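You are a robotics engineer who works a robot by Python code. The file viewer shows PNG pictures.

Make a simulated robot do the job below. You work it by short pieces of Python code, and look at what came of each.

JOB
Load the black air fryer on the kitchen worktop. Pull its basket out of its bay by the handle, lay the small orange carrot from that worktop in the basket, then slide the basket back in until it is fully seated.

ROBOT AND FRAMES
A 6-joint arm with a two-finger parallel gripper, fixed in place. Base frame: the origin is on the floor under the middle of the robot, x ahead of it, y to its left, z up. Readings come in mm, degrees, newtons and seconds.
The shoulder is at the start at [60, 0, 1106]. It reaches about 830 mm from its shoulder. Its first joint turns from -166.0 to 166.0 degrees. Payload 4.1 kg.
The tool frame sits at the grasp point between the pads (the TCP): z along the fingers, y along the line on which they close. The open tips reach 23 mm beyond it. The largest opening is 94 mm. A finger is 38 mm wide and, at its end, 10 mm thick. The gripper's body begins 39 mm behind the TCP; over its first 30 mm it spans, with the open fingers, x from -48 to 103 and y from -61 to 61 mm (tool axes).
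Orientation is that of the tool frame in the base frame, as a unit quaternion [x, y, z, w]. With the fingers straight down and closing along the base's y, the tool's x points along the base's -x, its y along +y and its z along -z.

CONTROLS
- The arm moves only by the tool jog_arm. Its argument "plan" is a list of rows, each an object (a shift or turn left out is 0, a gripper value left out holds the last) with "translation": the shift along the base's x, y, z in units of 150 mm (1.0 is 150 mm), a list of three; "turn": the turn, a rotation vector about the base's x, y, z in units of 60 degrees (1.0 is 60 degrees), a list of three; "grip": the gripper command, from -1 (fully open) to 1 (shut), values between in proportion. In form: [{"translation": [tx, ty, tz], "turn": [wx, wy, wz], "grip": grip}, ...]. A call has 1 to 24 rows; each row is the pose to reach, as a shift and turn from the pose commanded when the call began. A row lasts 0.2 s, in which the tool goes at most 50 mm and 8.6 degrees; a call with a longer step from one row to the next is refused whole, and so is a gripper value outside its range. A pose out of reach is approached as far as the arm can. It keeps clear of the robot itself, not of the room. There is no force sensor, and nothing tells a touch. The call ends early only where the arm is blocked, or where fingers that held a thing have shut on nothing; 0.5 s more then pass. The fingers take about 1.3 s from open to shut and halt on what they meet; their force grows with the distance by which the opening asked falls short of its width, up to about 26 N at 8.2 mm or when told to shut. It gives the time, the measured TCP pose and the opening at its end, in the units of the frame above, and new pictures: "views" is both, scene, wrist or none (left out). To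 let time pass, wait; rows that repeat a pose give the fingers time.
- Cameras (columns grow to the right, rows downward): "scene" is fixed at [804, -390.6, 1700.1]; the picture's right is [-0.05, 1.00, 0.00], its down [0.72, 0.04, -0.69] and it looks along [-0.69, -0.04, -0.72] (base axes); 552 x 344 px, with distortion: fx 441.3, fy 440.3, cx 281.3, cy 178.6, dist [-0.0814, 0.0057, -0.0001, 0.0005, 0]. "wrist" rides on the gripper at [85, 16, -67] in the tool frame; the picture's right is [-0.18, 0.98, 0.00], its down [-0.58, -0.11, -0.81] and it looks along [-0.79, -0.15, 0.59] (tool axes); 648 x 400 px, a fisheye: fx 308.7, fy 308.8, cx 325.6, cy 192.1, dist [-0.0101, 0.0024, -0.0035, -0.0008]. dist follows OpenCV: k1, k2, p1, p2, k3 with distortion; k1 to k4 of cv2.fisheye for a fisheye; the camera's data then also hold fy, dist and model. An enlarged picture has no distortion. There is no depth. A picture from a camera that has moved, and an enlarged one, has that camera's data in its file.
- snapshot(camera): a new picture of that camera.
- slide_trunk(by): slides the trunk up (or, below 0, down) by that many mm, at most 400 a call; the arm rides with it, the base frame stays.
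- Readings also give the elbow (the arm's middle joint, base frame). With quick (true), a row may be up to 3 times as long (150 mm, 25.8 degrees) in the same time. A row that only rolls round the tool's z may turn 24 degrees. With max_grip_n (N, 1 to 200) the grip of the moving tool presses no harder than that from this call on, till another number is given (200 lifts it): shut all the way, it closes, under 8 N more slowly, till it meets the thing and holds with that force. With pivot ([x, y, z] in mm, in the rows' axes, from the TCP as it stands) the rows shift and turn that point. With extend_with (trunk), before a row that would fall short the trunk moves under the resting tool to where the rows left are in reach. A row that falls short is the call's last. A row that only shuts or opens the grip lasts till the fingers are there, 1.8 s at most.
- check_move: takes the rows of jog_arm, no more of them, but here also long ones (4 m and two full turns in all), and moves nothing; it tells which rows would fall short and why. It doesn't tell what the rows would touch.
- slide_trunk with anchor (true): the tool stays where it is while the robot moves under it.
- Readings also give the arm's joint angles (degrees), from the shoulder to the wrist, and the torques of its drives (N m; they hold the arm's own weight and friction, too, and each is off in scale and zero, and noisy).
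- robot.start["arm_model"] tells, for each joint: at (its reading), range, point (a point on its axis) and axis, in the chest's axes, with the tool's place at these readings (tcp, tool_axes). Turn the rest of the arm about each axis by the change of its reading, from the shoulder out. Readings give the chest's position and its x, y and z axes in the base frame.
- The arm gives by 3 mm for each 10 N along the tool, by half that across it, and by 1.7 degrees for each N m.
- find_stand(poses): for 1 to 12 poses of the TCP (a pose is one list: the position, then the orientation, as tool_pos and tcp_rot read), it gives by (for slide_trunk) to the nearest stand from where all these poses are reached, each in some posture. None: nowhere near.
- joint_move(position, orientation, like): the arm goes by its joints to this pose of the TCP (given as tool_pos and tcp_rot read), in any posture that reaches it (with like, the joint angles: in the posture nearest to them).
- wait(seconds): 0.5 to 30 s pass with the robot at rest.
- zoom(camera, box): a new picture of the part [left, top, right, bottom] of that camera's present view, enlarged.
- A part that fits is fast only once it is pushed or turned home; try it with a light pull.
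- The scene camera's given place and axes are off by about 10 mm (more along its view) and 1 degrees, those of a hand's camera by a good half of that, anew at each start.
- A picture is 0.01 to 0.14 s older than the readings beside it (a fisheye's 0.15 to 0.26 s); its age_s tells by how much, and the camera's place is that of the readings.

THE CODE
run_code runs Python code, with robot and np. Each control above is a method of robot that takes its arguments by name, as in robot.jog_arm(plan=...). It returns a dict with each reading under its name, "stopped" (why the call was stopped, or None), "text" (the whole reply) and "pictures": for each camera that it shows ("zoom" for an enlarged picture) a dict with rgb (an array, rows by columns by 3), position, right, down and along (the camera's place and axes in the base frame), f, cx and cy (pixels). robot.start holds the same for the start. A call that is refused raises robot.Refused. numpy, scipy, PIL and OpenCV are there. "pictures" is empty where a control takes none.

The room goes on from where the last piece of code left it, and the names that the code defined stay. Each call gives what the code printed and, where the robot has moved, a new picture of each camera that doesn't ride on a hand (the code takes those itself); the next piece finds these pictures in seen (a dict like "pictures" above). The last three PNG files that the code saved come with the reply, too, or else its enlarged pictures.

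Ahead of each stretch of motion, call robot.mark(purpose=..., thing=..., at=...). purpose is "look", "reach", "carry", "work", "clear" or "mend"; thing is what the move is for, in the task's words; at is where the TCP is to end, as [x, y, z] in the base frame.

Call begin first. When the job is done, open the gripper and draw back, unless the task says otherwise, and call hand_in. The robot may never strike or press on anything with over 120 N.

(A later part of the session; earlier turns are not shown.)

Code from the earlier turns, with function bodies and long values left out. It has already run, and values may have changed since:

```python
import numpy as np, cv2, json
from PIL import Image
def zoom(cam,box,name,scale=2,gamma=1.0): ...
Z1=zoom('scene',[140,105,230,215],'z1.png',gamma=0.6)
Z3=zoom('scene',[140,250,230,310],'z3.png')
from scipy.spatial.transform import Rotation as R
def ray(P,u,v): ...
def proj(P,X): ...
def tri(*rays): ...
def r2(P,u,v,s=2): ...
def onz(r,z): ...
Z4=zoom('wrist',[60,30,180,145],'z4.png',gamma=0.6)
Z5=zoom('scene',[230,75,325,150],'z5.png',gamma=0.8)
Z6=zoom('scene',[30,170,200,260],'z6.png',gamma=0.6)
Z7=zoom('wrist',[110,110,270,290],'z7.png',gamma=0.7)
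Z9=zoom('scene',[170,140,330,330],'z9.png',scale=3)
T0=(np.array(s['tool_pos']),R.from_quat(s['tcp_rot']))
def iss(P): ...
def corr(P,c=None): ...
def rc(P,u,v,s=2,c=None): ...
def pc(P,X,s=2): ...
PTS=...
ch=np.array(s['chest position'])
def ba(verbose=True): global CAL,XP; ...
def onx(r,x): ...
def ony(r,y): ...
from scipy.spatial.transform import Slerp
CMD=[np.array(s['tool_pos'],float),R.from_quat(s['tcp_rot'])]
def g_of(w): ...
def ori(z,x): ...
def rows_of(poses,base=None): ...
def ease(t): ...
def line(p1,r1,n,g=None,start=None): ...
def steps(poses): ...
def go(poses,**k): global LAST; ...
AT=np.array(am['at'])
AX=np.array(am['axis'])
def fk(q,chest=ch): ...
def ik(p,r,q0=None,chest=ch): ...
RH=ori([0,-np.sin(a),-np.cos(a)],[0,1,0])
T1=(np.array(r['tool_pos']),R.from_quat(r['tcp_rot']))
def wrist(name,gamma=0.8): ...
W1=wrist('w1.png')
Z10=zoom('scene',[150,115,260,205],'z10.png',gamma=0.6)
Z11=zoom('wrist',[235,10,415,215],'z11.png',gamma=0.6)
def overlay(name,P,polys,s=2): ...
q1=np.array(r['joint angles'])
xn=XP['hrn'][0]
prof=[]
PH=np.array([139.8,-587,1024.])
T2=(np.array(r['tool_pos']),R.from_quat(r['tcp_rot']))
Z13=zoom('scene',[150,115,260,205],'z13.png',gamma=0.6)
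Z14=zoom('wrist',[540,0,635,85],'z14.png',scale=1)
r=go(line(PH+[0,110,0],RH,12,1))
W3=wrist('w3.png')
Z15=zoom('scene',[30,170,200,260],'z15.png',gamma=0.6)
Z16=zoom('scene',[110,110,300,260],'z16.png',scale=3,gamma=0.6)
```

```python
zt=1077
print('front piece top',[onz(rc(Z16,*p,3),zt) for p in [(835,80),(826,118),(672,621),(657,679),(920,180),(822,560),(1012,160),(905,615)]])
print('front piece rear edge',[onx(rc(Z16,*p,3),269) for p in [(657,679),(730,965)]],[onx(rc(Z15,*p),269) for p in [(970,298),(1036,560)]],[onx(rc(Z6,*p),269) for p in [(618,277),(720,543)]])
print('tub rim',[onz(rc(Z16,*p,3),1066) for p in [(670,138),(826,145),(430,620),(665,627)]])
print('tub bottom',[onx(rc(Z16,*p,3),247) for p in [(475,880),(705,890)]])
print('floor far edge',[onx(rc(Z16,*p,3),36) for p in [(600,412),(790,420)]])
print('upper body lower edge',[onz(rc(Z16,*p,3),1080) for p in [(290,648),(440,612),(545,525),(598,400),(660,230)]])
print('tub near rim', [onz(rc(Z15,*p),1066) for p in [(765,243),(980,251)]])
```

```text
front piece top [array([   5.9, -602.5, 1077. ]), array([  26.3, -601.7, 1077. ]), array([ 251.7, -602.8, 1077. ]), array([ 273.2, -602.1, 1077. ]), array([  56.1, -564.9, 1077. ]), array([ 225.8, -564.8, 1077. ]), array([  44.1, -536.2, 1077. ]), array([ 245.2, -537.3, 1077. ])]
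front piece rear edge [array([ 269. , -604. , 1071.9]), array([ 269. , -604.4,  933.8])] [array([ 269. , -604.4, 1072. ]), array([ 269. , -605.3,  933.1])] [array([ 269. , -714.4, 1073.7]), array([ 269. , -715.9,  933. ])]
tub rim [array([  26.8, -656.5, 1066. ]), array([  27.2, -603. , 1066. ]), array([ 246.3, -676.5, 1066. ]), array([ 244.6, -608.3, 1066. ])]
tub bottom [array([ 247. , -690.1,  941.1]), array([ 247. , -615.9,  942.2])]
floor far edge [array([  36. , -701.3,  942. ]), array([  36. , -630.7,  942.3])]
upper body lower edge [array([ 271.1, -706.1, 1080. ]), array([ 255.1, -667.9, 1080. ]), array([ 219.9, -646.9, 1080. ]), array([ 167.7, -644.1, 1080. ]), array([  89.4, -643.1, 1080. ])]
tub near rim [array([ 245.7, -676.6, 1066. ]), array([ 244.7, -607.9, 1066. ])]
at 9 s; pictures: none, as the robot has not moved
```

```python
robot.mark(purpose='work',thing='air fryer basket handle',at=(PH+[0,155,0]).tolist())
r=go(line(PH+[0,155,0],RH,8,1))
W4=wrist('w4.png')
Z17=zoom('scene',[30,170,200,260],'z17.png',gamma=0.6)
Z18=zoom('scene',[110,110,300,260],'z18.png',scale=3,gamma=0.6)
def shift(A,B,box):
    l,t,rr,b=box
    a=cv2.cvtColor(A['rgb'],cv2.COLOR_RGB2GRAY).astype(np.float32)[t:b,l:rr];bb=cv2.cvtColor(B['rgb'],cv2.COLOR_RGB2GRAY).astype(np.float32)[t:b,l:rr]
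    M=np.eye(2,3,dtype=np.float32)
    cc,M=cv2.findTransformECC(a,bb,M,cv2.MOTION_TRANSLATION)
    return M[:,2].round(2),round(cc,3)
print('fryer shift px',shift(Z6,Z17,(20,150,170,280)))
```

```text
time: 11.3
tool_pos: [141.3, -432.0, 1021.5]
tcp_rot: [0.697, 0.696, -0.122, 0.123]
width: 35.6
joint angles: [77.9, 14.7, 0.0, 119.7, -9.2, 26.4, 19.7]
joint torques: [1.03, -12.1, -0.12, -6.97, -0.31, 0.05, 0.21]
elbow: [84.9, -112.3, 1397.1]
joints allow a turn about the tool's z of: [150.0, -190.0]
trunk travel left (down, up): [-536.0, 54.0]
chest position: [0.2, -0.1, 1104.9]
chest axes: [[1.0, -0.0002, -0.0002], [0.0002, 1.0, 0.0003], [0.0002, -0.0003, 1.0]]
z17.png 3.10 times; it has an f, cx and cy of its own (347, 552, 3) {'position': array([ 804. , -390.6, 1700.1]), 'right': array([-0.0539,  0.9985,  0.    ]), 'down': array([ 0.723 ,  0.0391, -0.6898]), 'along': array([-0.6888, -0.0372, -0.724 ]), 'f': 1369.8, 'cx': 805.0, 'cy': 56.3, 'age_s': 0.05}
z18.png 2.27 times; it has an f, cx and cy of its own (347, 552, 3) {'position': array([ 804. , -390.6, 1700.1]), 'right': array([-0.0539,  0.9985,  0.    ]), 'down': array([ 0.723 ,  0.0391, -0.6898]), 'along': array([-0.6888, -0.0372, -0.724 ]), 'f': 1001.8, 'cx': 452.3, 'cy': 158.3, 'age_s': 0.05}
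fryer shift px (array([-0.01,  0.01], dtype=float32), 1.0)
at 11 s; pictures: scene, w4.png, z17.png, z18.png
```

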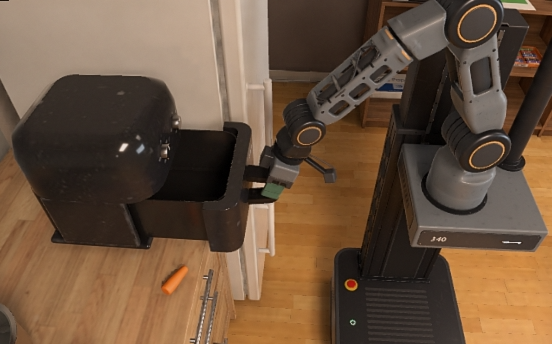

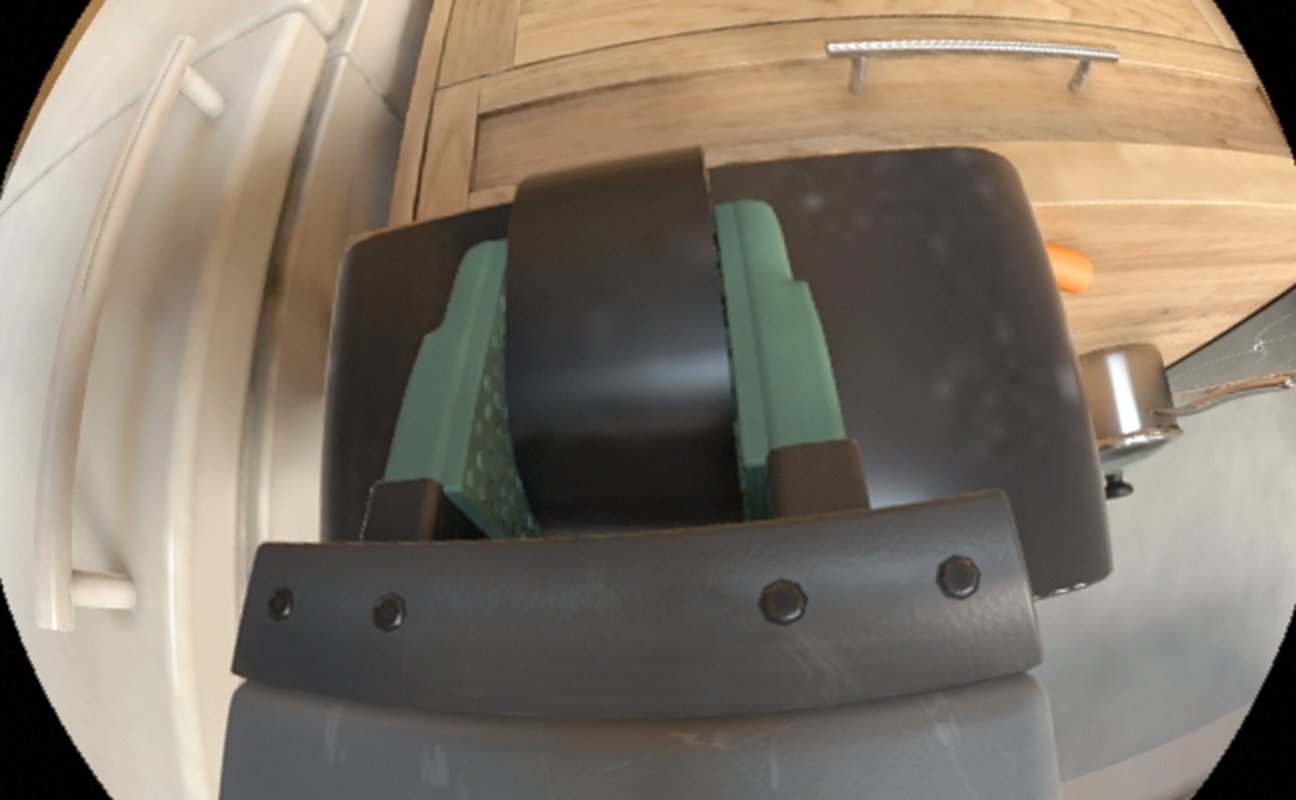

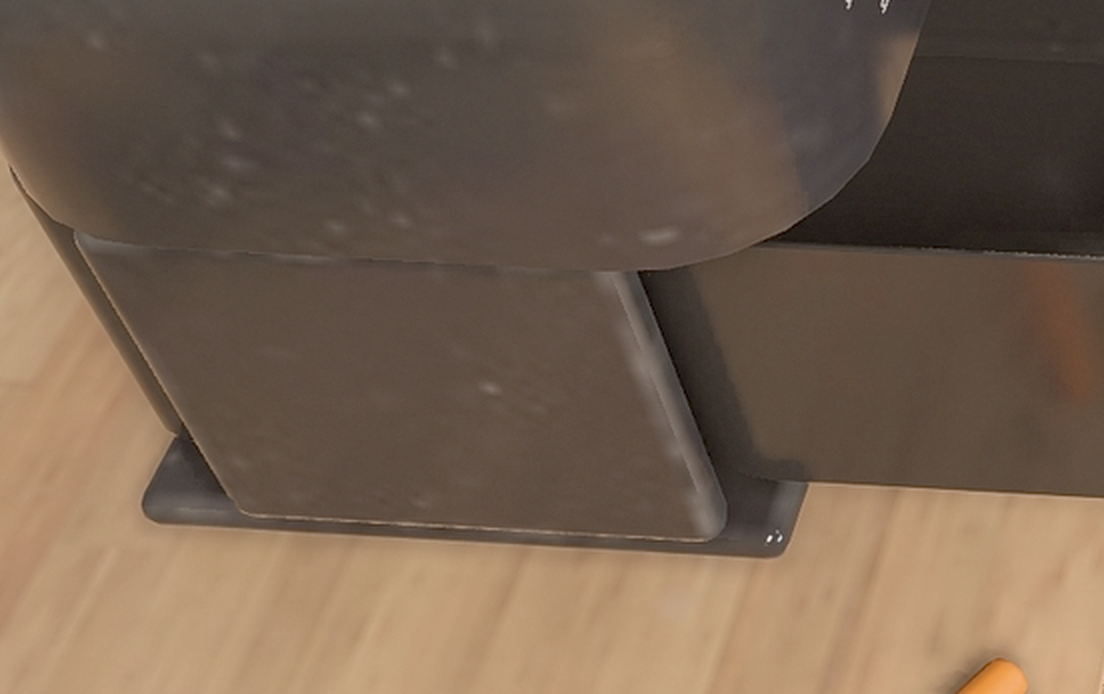

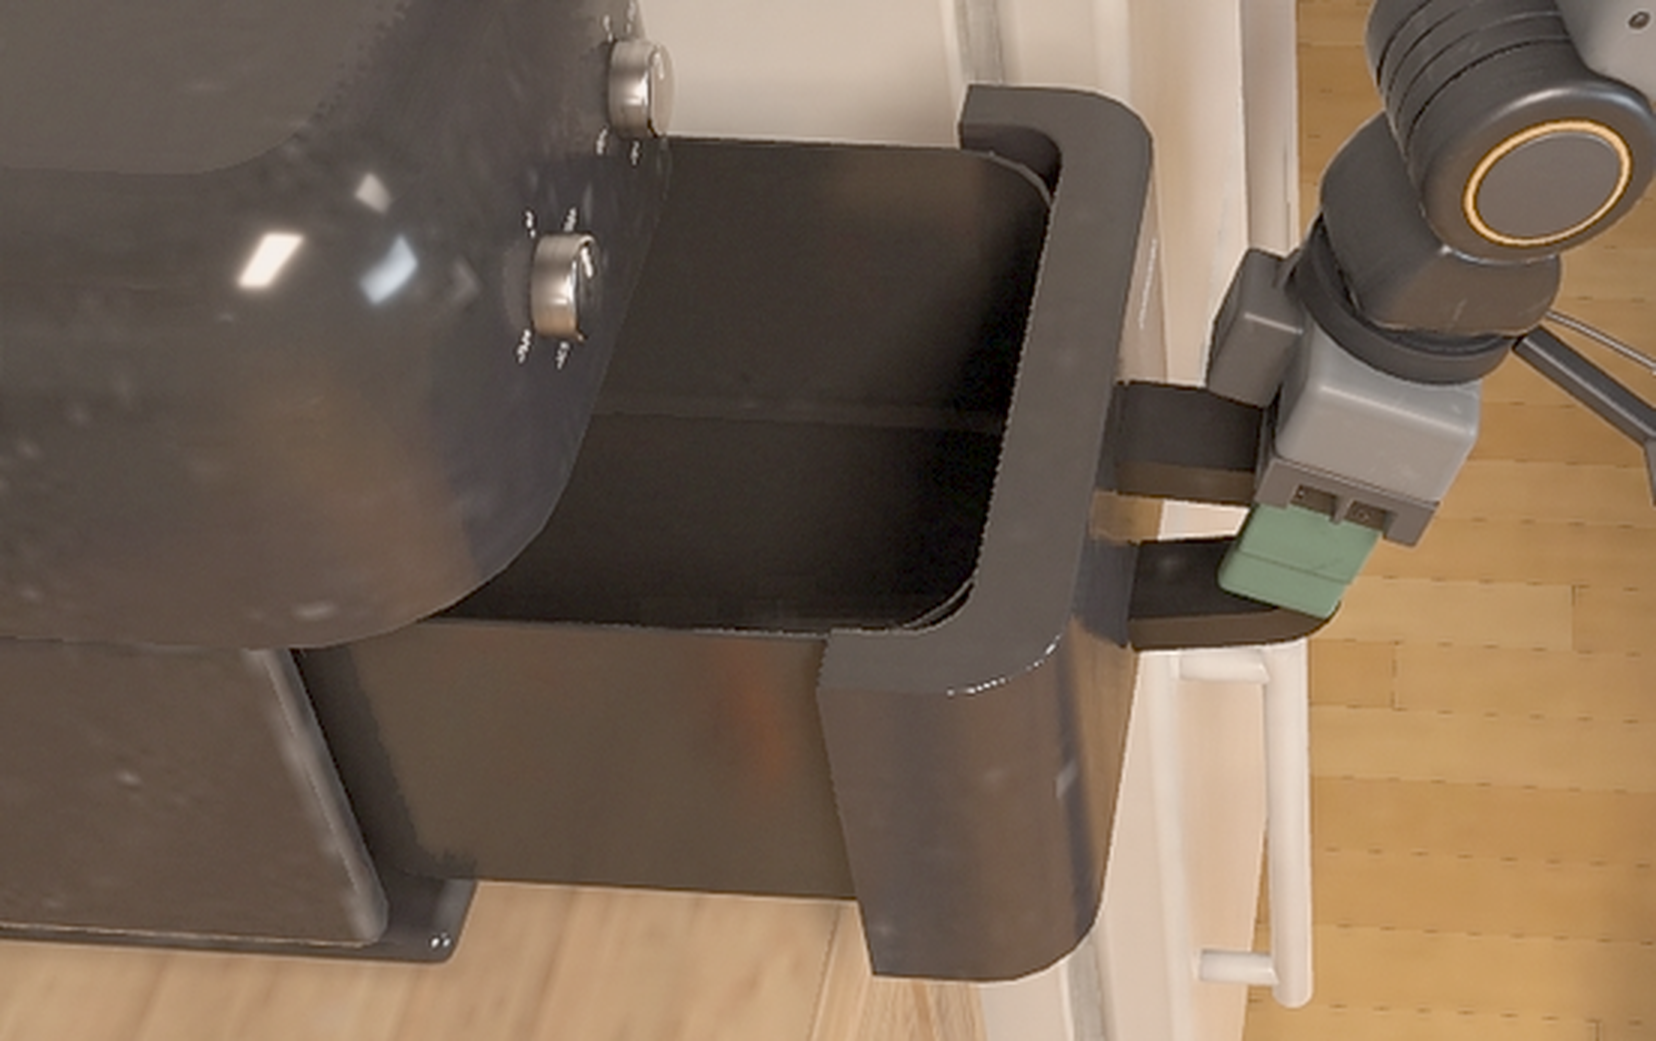

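```python
T4=(np.array(r['tool_pos']),R.from_quat(r['tcp_rot']))
def intool(rr,T): return T[1].inv().apply(rr[0]-T[0]),T[1].inv().apply(rr[1])
def tt(a,b): return tri(intool(rc(Z5,*a),T0),intool(rc(Z10,*b),T1))
print('body side y=48',[ony(intool(rc(Z10,*p),T1),47) for p in [(531,268),(732,320),(548,178),(762,232),(512,321),(703,379)]])
print('body front x=-26',[onx(intool(rc(Z5,*p),T0),-25) for p in [(302,200),(793,215),(304,330),(783,348),(312,412),(778,430)]])
print('block',[onx(intool(rc(Z5,*p),T0),-48) for p in [(457,310),(620,320),(458,455),(615,460)]])
print('cam',[ony(intool(rc(Z10,*p),T1),30) for p in [(988,333),(1062,329),(1040,262),(972,264)]],[ony(intool(rc(Z10,*p),T1),8) for p in [(1087,285),(1066,217)]])
print('ring',[ony(intool(rc(Z13,*p),T2),0) for p in [(490,230),(740,300)]])
print('drum',[ony(intool(rc(Z13,*p),T2),35) for p in [(560,130),(838,130),(700,133),(700,222)]])
print('basket',[onz(rc(Z18,*p,3),1077) for p in [(968,86),(960,123),(832,631),(819,688),(1058,190),(975,570)]])
print('knob',[ony(rc(Z18,*p,3),-631.5) for p in [(585,235),(575,338),(660,42),(652,136)]])
Image.fromarray(Z14['rgb']).resize((1296,1296),Image.LANCZOS).save('z14.png')
Z19=zoom('scene',[140,250,230,310],'z19.png')
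Z20=zoom('scene',[270,0,500,180],'z20.png',scale=3,gamma=.8)
```

```text
body side y=48 [array([-24.4,  47. , -61.7]), array([ 27. ,  47. , -64.8]), array([-27. ,  47. , -92.6]), array([ 26.2,  47. , -96.6]), array([-25. ,  47. , -41.7]), array([ 25.4,  47. , -41.6])]
body front x=-26 [array([-25. , -46.2, -90.2]), array([-25. ,  48.3, -91. ]), array([-25. , -47.5, -59.2]), array([-25. ,  47.4, -59.3]), array([-25. , -46.9, -38.8]), array([-25. ,  47.1, -38.9])]
block [array([-48. , -14.4, -82.7]), array([-48. ,  16.5, -81.9]), array([-48. , -15.1, -47.8]), array([-48. ,  15.7, -48.1])]
cam [array([ 91.5,  30. , -70.8]), array([108.7,  30. , -79.8]), array([ 96.1,  30. , -99.5]), array([ 80.3,  30. , -92. ])] [array([114.6,   8. , -77.3]), array([101.8,   8. , -97.5])]
ring [array([-34.3,   0. , -91.4]), array([ 34.5,   0. , -93.5])]
drum [array([ -24.7,   35. , -164.2]), array([  38.8,   35. , -191.1]), array([   7.7,   35. , -176.9]), array([  14.9,   35. , -148.6])]
basket [array([   6.3, -556.8, 1077. ]), array([  26.1, -556.4, 1077. ]), array([ 252.5, -556.8, 1077. ]), array([ 273.6, -556.5, 1077. ]), array([  58.2, -519. , 1077. ]), array([ 226.8, -520.1, 1077. ])]
knob [array([ 177.2, -631.5, 1155.1]), array([ 201.6, -631.5, 1138.2]), array([  85.7, -631.5, 1153. ]), array([ 109.2, -631.5, 1135.5])]
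z19.png 5.58 times; it has an f, cx and cy of its own (347, 552, 3) {'position': array([ 804. , -390.6, 1700.1]), 'right': array([-0.0539,  0.9985,  0.    ]), 'down': array([ 0.723 ,  0.0391, -0.6898]), 'along': array([-0.6888, -0.0372, -0.724 ]), 'f': 2462.3, 'cx': 820.4, 'cy': -400.6, 'age_s': 0.05}
z20.png 1.86 times; it has an f, cx and cy of its own (347, 552, 3) {'position': array([ 804. , -390.6, 1700.1]), 'right': array([-0.0539,  0.9985,  0.    ]), 'down': array([ 0.723 ,  0.0391, -0.6898]), 'along': array([-0.6888, -0.0372, -0.724 ]), 'f': 818.9, 'cx': 76.6, 'cy': 343.8, 'age_s': 0.05}
at 11 s; pictures: z14.png, z19.png, z20.png
```

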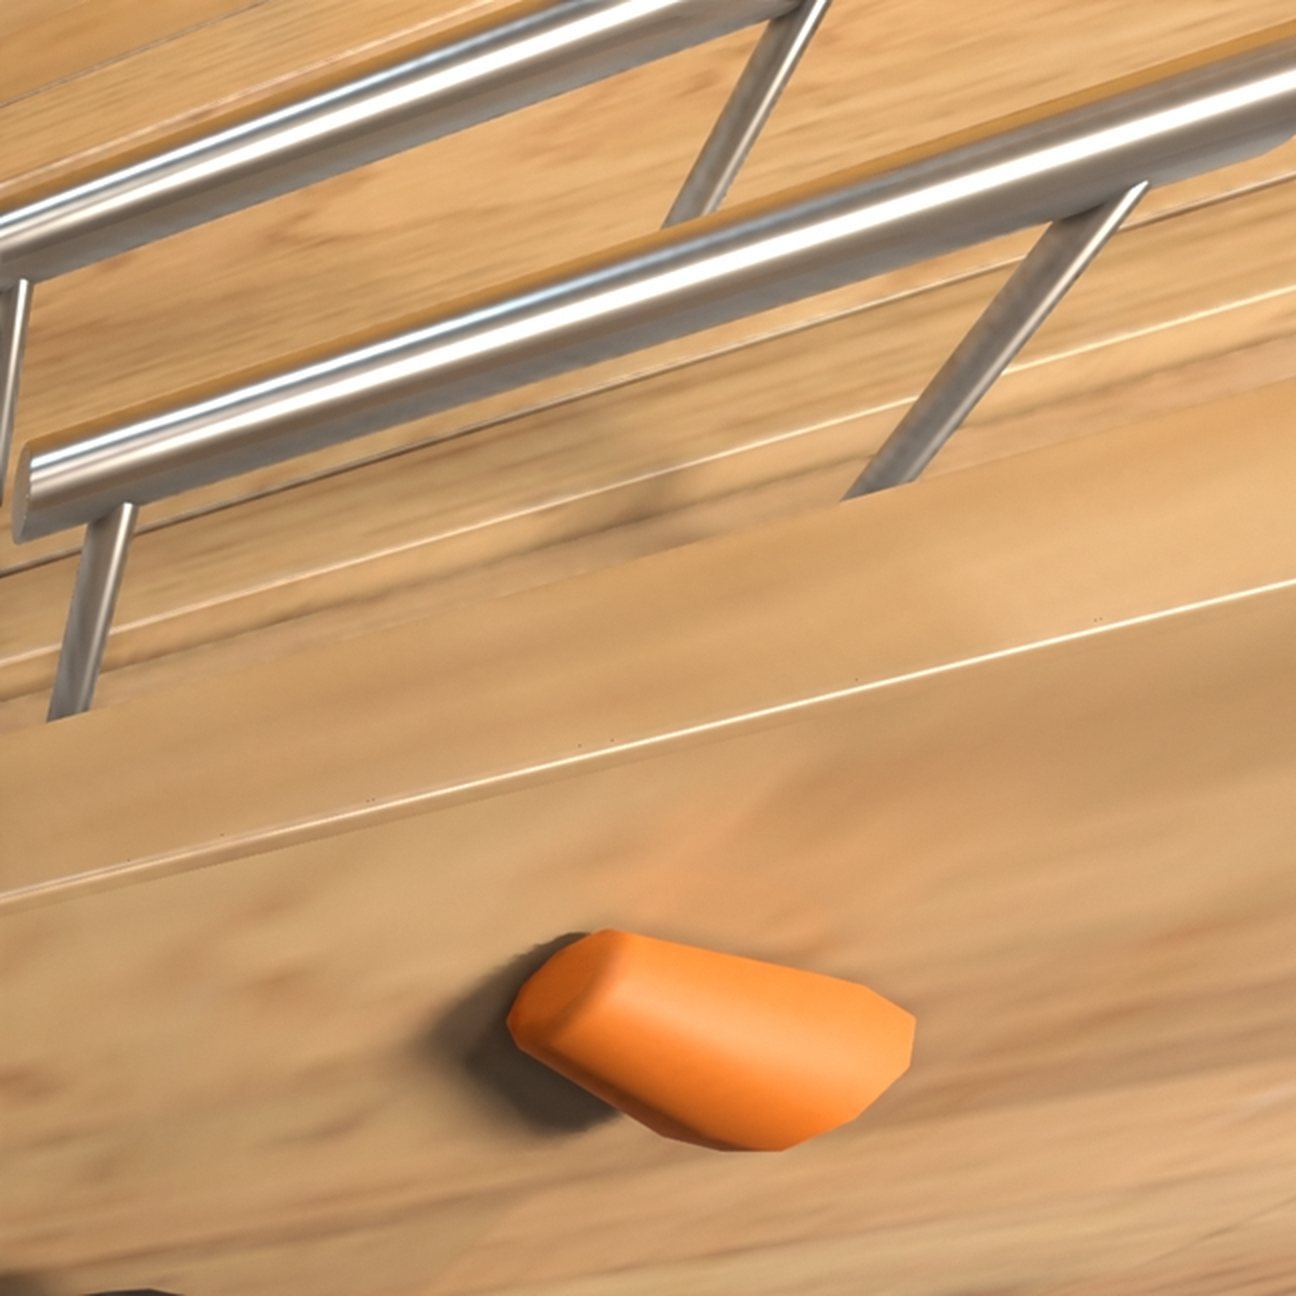

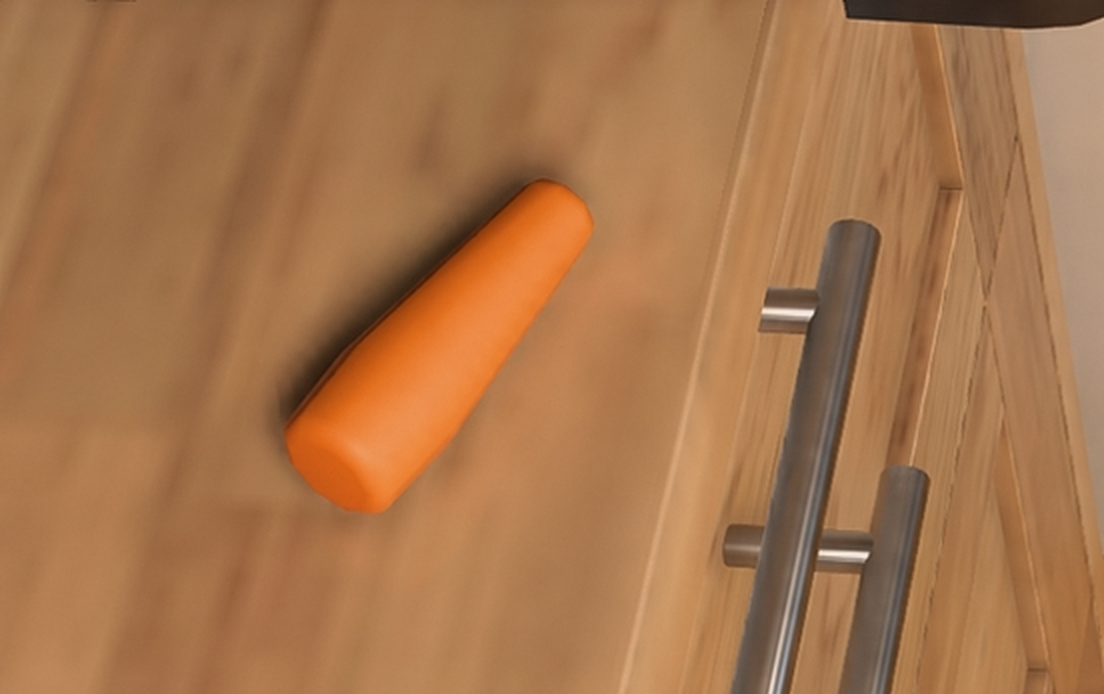

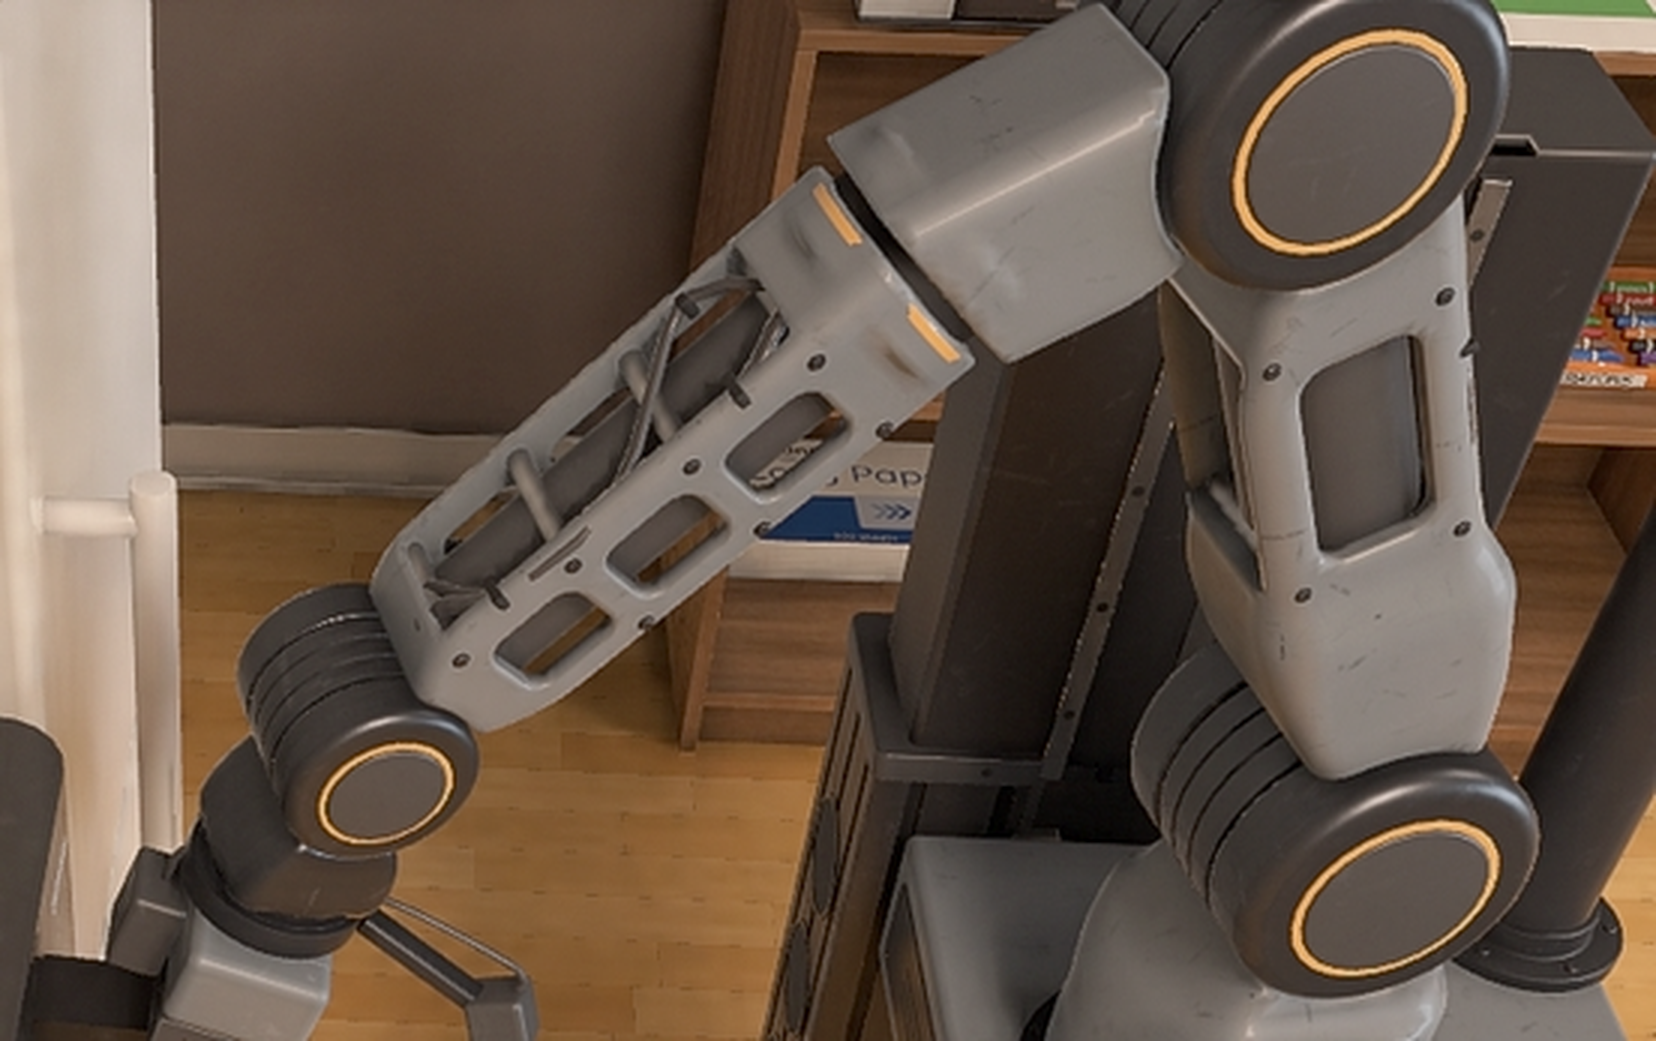

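```python
tip=tri(rc(Z3,568,207),rc(Z7,942,258),rc(Z14,562,985));butt=tri(rc(Z3,330,468),rc(Z14,848,1080),rc(W3,1113,238),rc(W1,1128,46))
print(tip,butt)
# worktop height from its edge seen in two views
def plane_of(P,a,b,s=2):
    o,d1=rc(P,*a,s);_,d2=rc(P,*b,s);n=np.cross(d1,d2);n/=np.linalg.norm(n);return n,n@o
pl=[plane_of(Z14,(0,895),(1295,580)),plane_of(Z9,(696,96),(483,1038),3),plane_of(Z7,(942,0),(1295,618))]
A=np.array([p[0][1:] for p in pl]);b=np.array([p[1]-p[0][0]*340 for p in pl]);print('edge y,z at x=340',np.linalg.lstsq(A,b,rcond=None)[:2])
def boxpts(lo,hi,st=7):
    g=[np.linspace(l,h,max(2,int((h-l)/st)+2)) for l,h in zip(lo,hi)]
    P=np.array(np.meshgrid(*g)).reshape(3,-1).T
    m=np.any((np.isclose(P,lo))|(np.isclose(P,hi)),1);return P[m]
def cyl(r,z0,z1,n=28): return np.array([[r*np.cos(t),r*np.sin(t),z] for t in np.linspace(0,2*np.pi,n,endpoint=False) for z in np.linspace(z0,z1,9)])
BODY={'body':boxpts([-27,-48,-95],[27,48,-39]),'block':boxpts([-48,-16,-85],[-26,16,-47]),'neck':cyl(35,-150,-92),
 'cam':np.vstack([boxpts([80,0,-100],[115,33,-62]),np.linspace([33,5,-110],[85,16,-100],10)])}
DRUM=cyl(35,-37,37)
FORE=np.vstack([np.array([[d,a*(27+d*.04),b*(27+d*.04)] for a,b in [(-1,-1),(-1,0),(-1,1),(0,1),(1,1),(1,0),(1,-1),(0,-1)]]) for d in np.arange(30,240,8)])
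def fing(w): return np.vstack([boxpts([-19,w/2,-39],[19,w/2+14,6]),boxpts([-19,w/2,6],[19,w/2+10,23]),boxpts([-19,-w/2-14,-39],[19,-w/2,6]),boxpts([-19,-w/2-10,6],[19,-w/2,23])])
def rr2(P,x0,x1,y0,y1,r):
    q=np.abs(P[:,:2]-[(x0+x1)/2,(y0+y1)/2])-[(x1-x0)/2-r,(y1-y0)/2-r]
    return np.linalg.norm(np.maximum(q,0),axis=1)+np.minimum(q.max(1),0)-r
def ext(d,z,z0,z1):
    q=np.c_[d,np.abs(z-(z0+z1)/2)-(z1-z0)/2];return np.linalg.norm(np.maximum(q,0),axis=1)+np.minimum(q.max(1),0)
ZW=912
def env(P,pull=155):
    z=P[:,2];o={}
    o['top']=ext(rr2(P,6,274,-935,-643,62),z,1079,1260)
    o['bay']=ext(rr2(P,6,274,-935,-714,5),z,910,1080)
    tub=rr2(P,30,251,-900+pull,-674+pull,40);o['tub']=ext(np.abs(tub+1.5)-1.5,z,940,1070)
    o['floor']=ext(tub,z,939,943)
    fr=np.maximum(np.maximum(rr2(P,6,274,-1000,-644+pull,32),-rr2(P,26,252,-1000,-674.5+pull,15)),-712+pull-P[:,1]);o['front']=ext(fr,z,938,1077)
    o['handle']=ext(rr2(P,122,159,-644+pull,-574+pull,1),z,963,1054)
    o['knob']=np.minimum(*[ext(np.hypot(P[:,0]-x,z-1142)-16,P[:,1],-650,-631) for x in (95,185)])
    o['table']=ext(rr2(P,-50,1500,-1300,-578,1),z,0,ZW)
    o['fridge']=ext(rr2(P,-700,-52,-1300,-440,1),z,0,1800)
    return o
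def clear(p,rot,w,q0=None,chest=ch,pull=155,n=3,skip=()):
    q,e=ik(p,rot,q0,chest);J=fk(q,chest)[2]
    parts={k:rot.apply(v)+p for k,v in BODY.items()};parts['fing']=rot.apply(fing(w))+p
    f=J[4]-J[5];f/=np.linalg.norm(f);ax=np.cross(f,rot.apply([0,0,1]));ax/=np.linalg.norm(ax)
    B=np.array([f,np.cross(ax,f),ax]);parts['drum']=DRUM@B+J[5];parts['fore']=FORE@B+J[5]
    out=[]
    for k,P in parts.items():
        for m,d in env(P,pull).items():
            if (k,m) not in skip: out.append((round(float(d.min()),1),k,m))
    out.sort();return q,e,out[:n]
cd=butt[0]-tip[0];print(cd,np.degrees(np.arctan2(cd[1],cd[0])))
ca=np.array([cd[0],cd[1],0]);ca/=np.linalg.norm(ca);cn=np.array([ca[1],-ca[0],0])
CC=tip[0]+0.62*cd
print(CC)
for al,ac in [(8,5),(10,5),(12,0),(15,0),(12,5),(15,5),(5,10),(10,10),(0,12),(0,15),(5,15)]:
    z=np.tan(np.radians(al))*ca+np.tan(np.radians(ac))*cn+[0,0,-1];Rc=ori(z,ca);zz=Rc.apply([0,0,1])
    low=Rc.apply(fing(45))[:,2].min();p=CC+zz*((ZW+1.5-low)-CC[2])/zz[2]
    q,e,o=clear(p,Rc,45,[66,60,0,30,0,70,130],skip=[('fing','table')]);print(al,ac,p.round(),q.round(),round(e,1),o)
```

```text
(array([ 304.8, -609. ,  919.1]), [1.7, 0.6, 1.4]) (array([ 365.7, -637.3,  926.3]), [1.5, 2.2, 0.9, 3.2])
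edge y,z at x=340 (array([-577.64125993,  916.481953  ]), array([1.31328426]))
[ 60.9 -28.3   7.2] -24.92411521884954
[ 342.558 -626.546  923.564]
8 5 [ 341. -624.  942.] [ 66.  83.   0.  13.   2.  75. 138.] 2.8 [(14.3, 'fore', 'front'), (22.7, 'block', 'front'), (26.6, 'neck', 'front')]
10 5 [ 340. -624.  942.] [ 67.  78.   0.  22.   3.  70. 137.] 0.0 [(17.1, 'fore', 'front'), (20.2, 'block', 'front'), (24.0, 'neck', 'front')]
12 0 [ 339. -625.  940.] [ 68.  83.   0.  13.   8.  75. 135.] 4.0 [(8.6, 'fore', 'front'), (16.6, 'fore', 'tub'), (18.4, 'drum', 'tub')]
15 0 [ 338. -625.  941.] [ 69.  78.   0.  23.  11.  69. 133.] 0.0 [(11.1, 'fore', 'front'), (12.0, 'drum', 'tub'), (17.9, 'fore', 'tub')]
12 5 [ 340. -623.  943.] [ 67.  74.   0.  30.   5.  64. 136.] 0.0 [(18.3, 'fore', 'front'), (18.9, 'block', 'front'), (21.3, 'neck', 'front')]
15 5 [ 338. -623.  943.] [ 68.  70.   0.  37.   8.  59. 134.] 0.0 [(13.2, 'neck', 'front'), (16.8, 'fore', 'front'), (17.0, 'block', 'front')]
5 10 [ 342. -623.  943.] [ 64.  81.   0.  16.  -5.  73. 141.] 0.0 [(21.9, 'fore', 'front'), (26.9, 'block', 'front'), (32.1, 'drum', 'front')]
10 10 [ 341. -622.  945.] [ 65.  70.   0.  36.  -1.  60. 139.] 0.0 [(20.2, 'block', 'front'), (21.7, 'drum', 'front'), (23.2, 'neck', 'front')]
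0 12 [ 344. -623.  943.] [ 63.  83.   0.  13. -10.  77. 143.] 7.5 [(23.5, 'fore', 'front'), (32.7, 'block', 'front'), (39.7, 'drum', 'front')]
0 15 [ 345. -622.  944.] [ 62.  83.   0.  13. -12.  75. 145.] 2.0 [(26.7, 'fore', 'front'), (32.8, 'block', 'front'), (46.1, 'neck', 'front')]
5 15 [ 343. -620.  946.] [ 63.  72.   0.  34. -10.  62. 145.] 0.0 [(26.7, 'block', 'front'), (34.0, 'drum', 'front'), (35.6, 'fore', 'front')]
at 11 s; pictures: none, as the robot has not moved
```

```python
from scipy.interpolate import CubicSpline, PchipInterpolator
ZW=913
CC=tip[0]+0.66*cd
def lean(al,ac,ax):
    n_=np.array([ax[1],-ax[0],0]);return ori(np.tan(np.radians(al))*ax+np.tan(np.radians(ac))*n_+[0,0,-1],ax)
RC=lean(11.5,4.5,ca);zz=RC.apply([0,0,1])
low=RC.apply(fing(40))[:,2].min();PC=CC+zz*((ZW+0.5-low)-CC[2])/zz[2]
print('grasp',PC.round(1),RC.inv().apply(CC-PC).round(1),clear(PC,RC,42,[66,60,0,30,0,70,130],skip=[('fing','table')]))
# descent into the basket
for ac in (0,4.5,8):
    RB=lean(11.5,ac,np.array([1.,0,0]));print('ac',ac)
    for z in (1130,1100,1070,1040,1010,990,970):
        best=max(((clear(np.array([125,y,z]),RB,40,[82,40,0,70,10,60,95],skip=[('fing','floor')],n=2)[2],y) for y in range(-600,-564,3)),key=lambda t:t[0][0][0])
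        print('  ',z,best)
def spline(way,fr,r1,n,g=None,r0=None,p0=None):
    p0=CMD[0] if p0 is None else p0; r0=CMD[1] if r0 is None else r0
    W=np.array([p0]+list(way),float);d=np.r_[0,np.cumsum(np.linalg.norm(np.diff(W,axis=0),axis=1))];d/=d[-1]
    cs=CubicSpline(d,W,bc_type='natural');fi=PchipInterpolator(d,[0]+list(fr));sl=Slerp([0,1],R.concatenate([r0,r1]))
    v=np.minimum(1,np.minimum(np.arange(n)+.5,n-np.arange(n)-.5)/3.);u=np.cumsum(v)/v.sum()
    return [(cs(t),sl(float(np.clip(fi(t),0,1))),g(t) if callable(g) else g) for t in u]
def audit(path,q,skip=()):
    for p,ro,g in path:
        q,e,o=clear(p,ro,(1-g)*47 if g<1 else 25,q,skip=skip,n=2);print(p.round(),q.round(),round(e,1),o)
PCP=PC+[2,3,50]
path=spline([[146,-402,1075],[215,-385,1100],[320,-440,1090],[360,-545,1045],PCP],[0.0,.2,.55,.88,1],RC,24,lambda t:g_of(56 if t<.4 else 46))
print(steps(path));audit(path,r['joint angles'])
```

```text
grasp [ 342.2 -624.8  942.1] [ 0.   0.  18.7] (array([ 66.80232013,  77.4824402 ,   0.        ,  22.69280913,   4.66357427,  68.35347713, 136.37981872]), np.float64(1.4325023715867077e-13), [(16.1, 'fore', 'front'), (21.2, 'block', 'front'), (24.5, 'neck', 'front')])
ac 0
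   1130 ([(16.8, 'body', 'knob'), (28.0, 'body', 'top')], -567)
   1100 ([(15.4, 'fing', 'tub'), (16.0, 'body', 'knob')], -567)
   1070 ([(13.0, 'body', 'knob'), (14.0, 'fing', 'tub')], -570)
   1040 ([(6.6, 'body', 'tub'), (7.0, 'body', 'knob')], -576)
   1010 ([(12.0, 'body', 'tub'), (13.0, 'body', 'top')], -582)
   990 ([(12.0, 'body', 'tub'), (13.0, 'body', 'top')], -582)
   970 ([(12.0, 'body', 'tub'), (13.1, 'drum', 'knob')], -582)
ac 4.5
   1130 ([(20.7, 'body', 'knob'), (29.9, 'fing', 'knob')], -567)
   1100 ([(17.2, 'fing', 'tub'), (17.9, 'fing', 'front')], -567)
   1070 ([(14.3, 'body', 'knob'), (16.8, 'fing', 'tub')], -573)
   1040 ([(7.8, 'body', 'knob'), (9.5, 'body', 'tub')], -582)
   1010 ([(12.2, 'body', 'top'), (13.1, 'body', 'tub')], -588)
   990 ([(11.5, 'body', 'tub'), (13.5, 'body', 'front')], -588)
   970 ([(13.4, 'body', 'tub'), (13.8, 'body', 'top')], -591)
ac 8
   1130 ([(24.0, 'body', 'knob'), (29.4, 'fing', 'knob')], -567)
   1100 ([(18.0, 'body', 'knob'), (20.2, 'fing', 'front')], -570)
   1070 ([(16.5, 'fing', 'tub'), (17.3, 'body', 'knob')], -573)
   1040 ([(9.5, 'body', 'knob'), (10.2, 'body', 'tub')], -585)
   1010 ([(12.0, 'body', 'tub'), (13.1, 'body', 'top')], -591)
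   990 ([(12.2, 'body', 'tub'), (12.9, 'body', 'top')], -594)
   970 ([(13.1, 'body', 'top'), (13.8, 'body', 'tub')], -597)
(np.float64(24.494967329272935), np.float64(9.07567181898247))
[ 139. -430. 1028.] [ 78.  14.   0. 120.  -9.  27.  20.] 0.0 [(8.5, 'fing', 'handle'), (10.5, 'body', 'handle')]
[ 139. -424. 1038.] [ 78.  12.   0. 121.  -9.  28.  19.] 0.0 [(7.7, 'fing', 'handle'), (22.5, 'body', 'handle')]
[ 139. -414. 1055.] [ 77.   8.   0. 122.  -8.  31.  19.] 0.0 [(8.0, 'fing', 'handle'), (41.8, 'body', 'handle')]
[ 144. -404. 1073.] [ 76.   5.   0. 122.  -9.  34.  20.] 0.0 [(5.8, 'fing', 'handle'), (59.7, 'fing', 'front')]
[ 158. -395. 1085.] [ 74.   3.   0. 122.  -9.  36.  25.] 0.0 [(14.8, 'fing', 'handle'), (67.2, 'fing', 'front')]
[ 178. -388. 1094.] [ 70.   3.   0. 121. -10.  40.  37.] 0.0 [(24.7, 'fing', 'handle'), (69.5, 'fing', 'front')]
[ 202. -385. 1098.] [ 67.   4.   0. 118. -11.  43.  49.] 0.0 [(32.7, 'fing', 'handle'), (68.6, 'fing', 'front')]
[ 226. -386. 1101.] [ 64.   6.   0. 115. -11.  45.  60.] 0.0 [(44.5, 'fing', 'handle'), (65.4, 'fing', 'front')]
[ 249. -391. 1102.] [ 61.   9.   0. 111. -10.  47.  69.] 0.0 [(60.5, 'fing', 'handle'), (61.7, 'fing', 'front')]
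[ 270. -400. 1101.] [ 59.  12.   0. 107.  -9.  49.  78.] 0.0 [(59.0, 'fing', 'front'), (80.4, 'fing', 'handle')]
[ 290. -412. 1098.] [ 58.  16.   0. 102.  -8.  51.  85.] 0.0 [(55.7, 'fing', 'front'), (90.3, 'body', 'front')]
[ 307. -426. 1094.] [58. 20.  0. 97. -7. 52. 93.] 0.0 [(53.8, 'fing', 'front'), (82.2, 'block', 'front')]
[ 322. -443. 1089.] [58. 25.  0. 91. -6. 54. 99.] 0.0 [(54.1, 'fing', 'front'), (73.3, 'block', 'front')]
[ 335. -461. 1083.] [ 58.  29.   0.  85.  -4.  55. 106.] 0.0 [(55.6, 'fing', 'front'), (64.1, 'block', 'front')]
[ 345. -480. 1076.] [ 59.  33.   0.  80.  -2.  57. 112.] 0.0 [(54.7, 'block', 'front'), (57.6, 'fing', 'front')]
[ 353. -500. 1068.] [ 59.  38.   0.  74.  -1.  58. 118.] 0.0 [(45.8, 'block', 'front'), (58.0, 'body', 'front')]
[ 358. -520. 1058.] [ 60.  42.   0.  67.   0.  59. 124.] 0.0 [(38.8, 'block', 'front'), (54.8, 'body', 'front')]
[ 360. -540. 1048.] [ 61.  47.   0.  61.   1.  61. 128.] 0.0 [(33.4, 'block', 'front'), (48.3, 'body', 'front')]
[ 359. -559. 1037.] [ 62.  52.   0.  55.   2.  62. 131.] 0.0 [(29.6, 'block', 'front'), (42.5, 'body', 'front')]
[ 357. -577. 1024.] [ 64.  56.   0.  48.   3.  64. 133.] 0.0 [(24.6, 'block', 'front'), (39.2, 'body', 'front')]
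[ 352. -595. 1012.] [ 65.  62.   0.  41.   4.  66. 135.] 0.0 [(20.1, 'block', 'front'), (36.7, 'neck', 'front')]
[ 348. -610. 1001.] [ 66.  67.   0.  33.   4.  69. 136.] 0.0 [(19.5, 'block', 'front'), (29.9, 'neck', 'front')]
[ 345. -619.  994.] [ 66.  72.   0.  25.   4.  72. 137.] 0.0 [(21.2, 'block', 'front'), (30.0, 'neck', 'front')]
[ 344. -622.  992.] [ 67.  74.   0.  21.   4.  73. 137.] 0.0 [(21.4, 'block', 'front'), (29.3, 'neck', 'front')]
at 11 s; pictures: none, as the robot has not moved
```

```python
PO=np.array([141.0,-432,1023.])
PU=PO+[1,28,55]
p1=[(CMD[0].copy(),RH,g_of(58))]+line(PU,RH,4,g_of(58))
PCP=PC+[1,12,50]
p2=spline([[215,-388,1098],[322,-440,1088],[360,-540,1042],PCP],[.25,.61,.88,1],RC,22,lambda t:g_of(58 if t<.4 else 44),r0=RH,p0=PU)
q=[(PU,RH)]+p2
print(max(np.degrees((b[1]*a[1].inv()).magnitude()) for a,b in zip(q,q[1:])))
qq=r['joint angles'];mn=[]
for p,ro,g in p1+p2:
    qq,e,o=clear(p,ro,(1-g)*47,qq,n=1);mn.append(o[0][0])
print(mn)
c=robot.check_move(plan=rows_of(p2))['text'];print(c)
assert min(mn[1:])>7 and 'every row' in c and max(np.degrees((b[1]*a[1].inv()).magnitude()) for a,b in zip(q,q[1:]))<8.5
robot.mark(purpose='clear',thing='air fryer basket handle',at=PU.tolist())
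r=go(p1)
assert not r['stopped']
robot.mark(purpose='reach',thing='small orange carrot',at=PC.tolist())
r=go(p2)
T5=(np.array(r['tool_pos']),R.from_quat(r['tcp_rot']))
W5=wrist('w5.png')
Z21=zoom('wrist',[210,10,450,250],'z21.png',gamma=0.8)
Z22=zoom('scene',[100,160,290,310],'z22.png',scale=3,gamma=0.7)
```

```text
7.973514189474806
[6.7, 10.1, 10.1, 9.3, 10.3, 8.8, 10.4, 17.0, 24.9, 35.2, 48.9, 54.6, 51.5, 49.8, 51.3, 52.9, 55.3, 52.2, 43.8, 37.2, 32.5, 28.8, 23.6, 17.7, 16.7, 18.2, 17.7]
every row is in reach
time: 13.4
tool_pos: [140.0, -403.1, 1078.5]
tcp_rot: [0.697, 0.696, -0.122, 0.123]
width: 58.2
joint angles: [76.7, 4.4, 0.0, 121.8, -7.9, 34.7, 19.1]
joint torques: [0.23, -9.24, -0.27, -7.43, 0.03, -0.34, -0.01]
elbow: [74.3, -58.1, 1411.7]
joints allow a turn about the tool's z of: [150.0, -190.0]
trunk travel left (down, up): [-536.0, 54.0]
chest position: [0.5, 0.9, 1106.1]
chest axes: [[1.0, 0.0001, 0.0001], [-0.0001, 1.0, -0.0002], [-0.0001, 0.0002, 1.0]]
time: 18.2
tool_pos: [342.1, -613.1, 991.7]
tcp_rot: [0.972, -0.209, 0.091, 0.06]
width: 44.1
joint angles: [66.4, 66.9, 0.0, 34.5, 4.7, 66.9, 136.5]
joint torques: [0.04, -22.01, -0.14, -8.61, 0.14, -0.15, 0.04]
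elbow: [177.9, -277.1, 1198.1]
joints allow a turn about the tool's z of: [30.0, -310.0]
trunk travel left (down, up): [-536.0, 54.0]
chest position: [0.5, 0.7, 1106.1]
chest axes: [[1.0, 0.0, 0.0001], [0.0, 1.0, 0.0], [-0.0001, 0.0, 1.0]]
z21.png 2.22 times; it has an f, cx and cy of its own (648, 648, 3) {'position': array([ 402.4, -651.3, 1073.8]), 'right': array([-0.5754, -0.8169,  0.0408]), 'down': array([-0.5974,  0.4538,  0.6612]), 'along': array([-0.5586,  0.356 , -0.7491]), 'f': 684.8, 'cx': 310.4, 'cy': 501.8, 'age_s': 0.224}
z22.png 2.26 times; it has an f, cx and cy of its own (347, 552, 3) {'position': array([ 804. , -390.6, 1700.1]), 'right': array([-0.0539,  0.9985,  0.    ]), 'down': array([ 0.723 ,  0.0391, -0.6898]), 'along': array([-0.6888, -0.0372, -0.724 ]), 'f': 996.1, 'cx': 475.2, 'cy': 42.5, 'age_s': 0.045}
at 18 s; pictures: scene, w5.png, z21.png, z22.png
```

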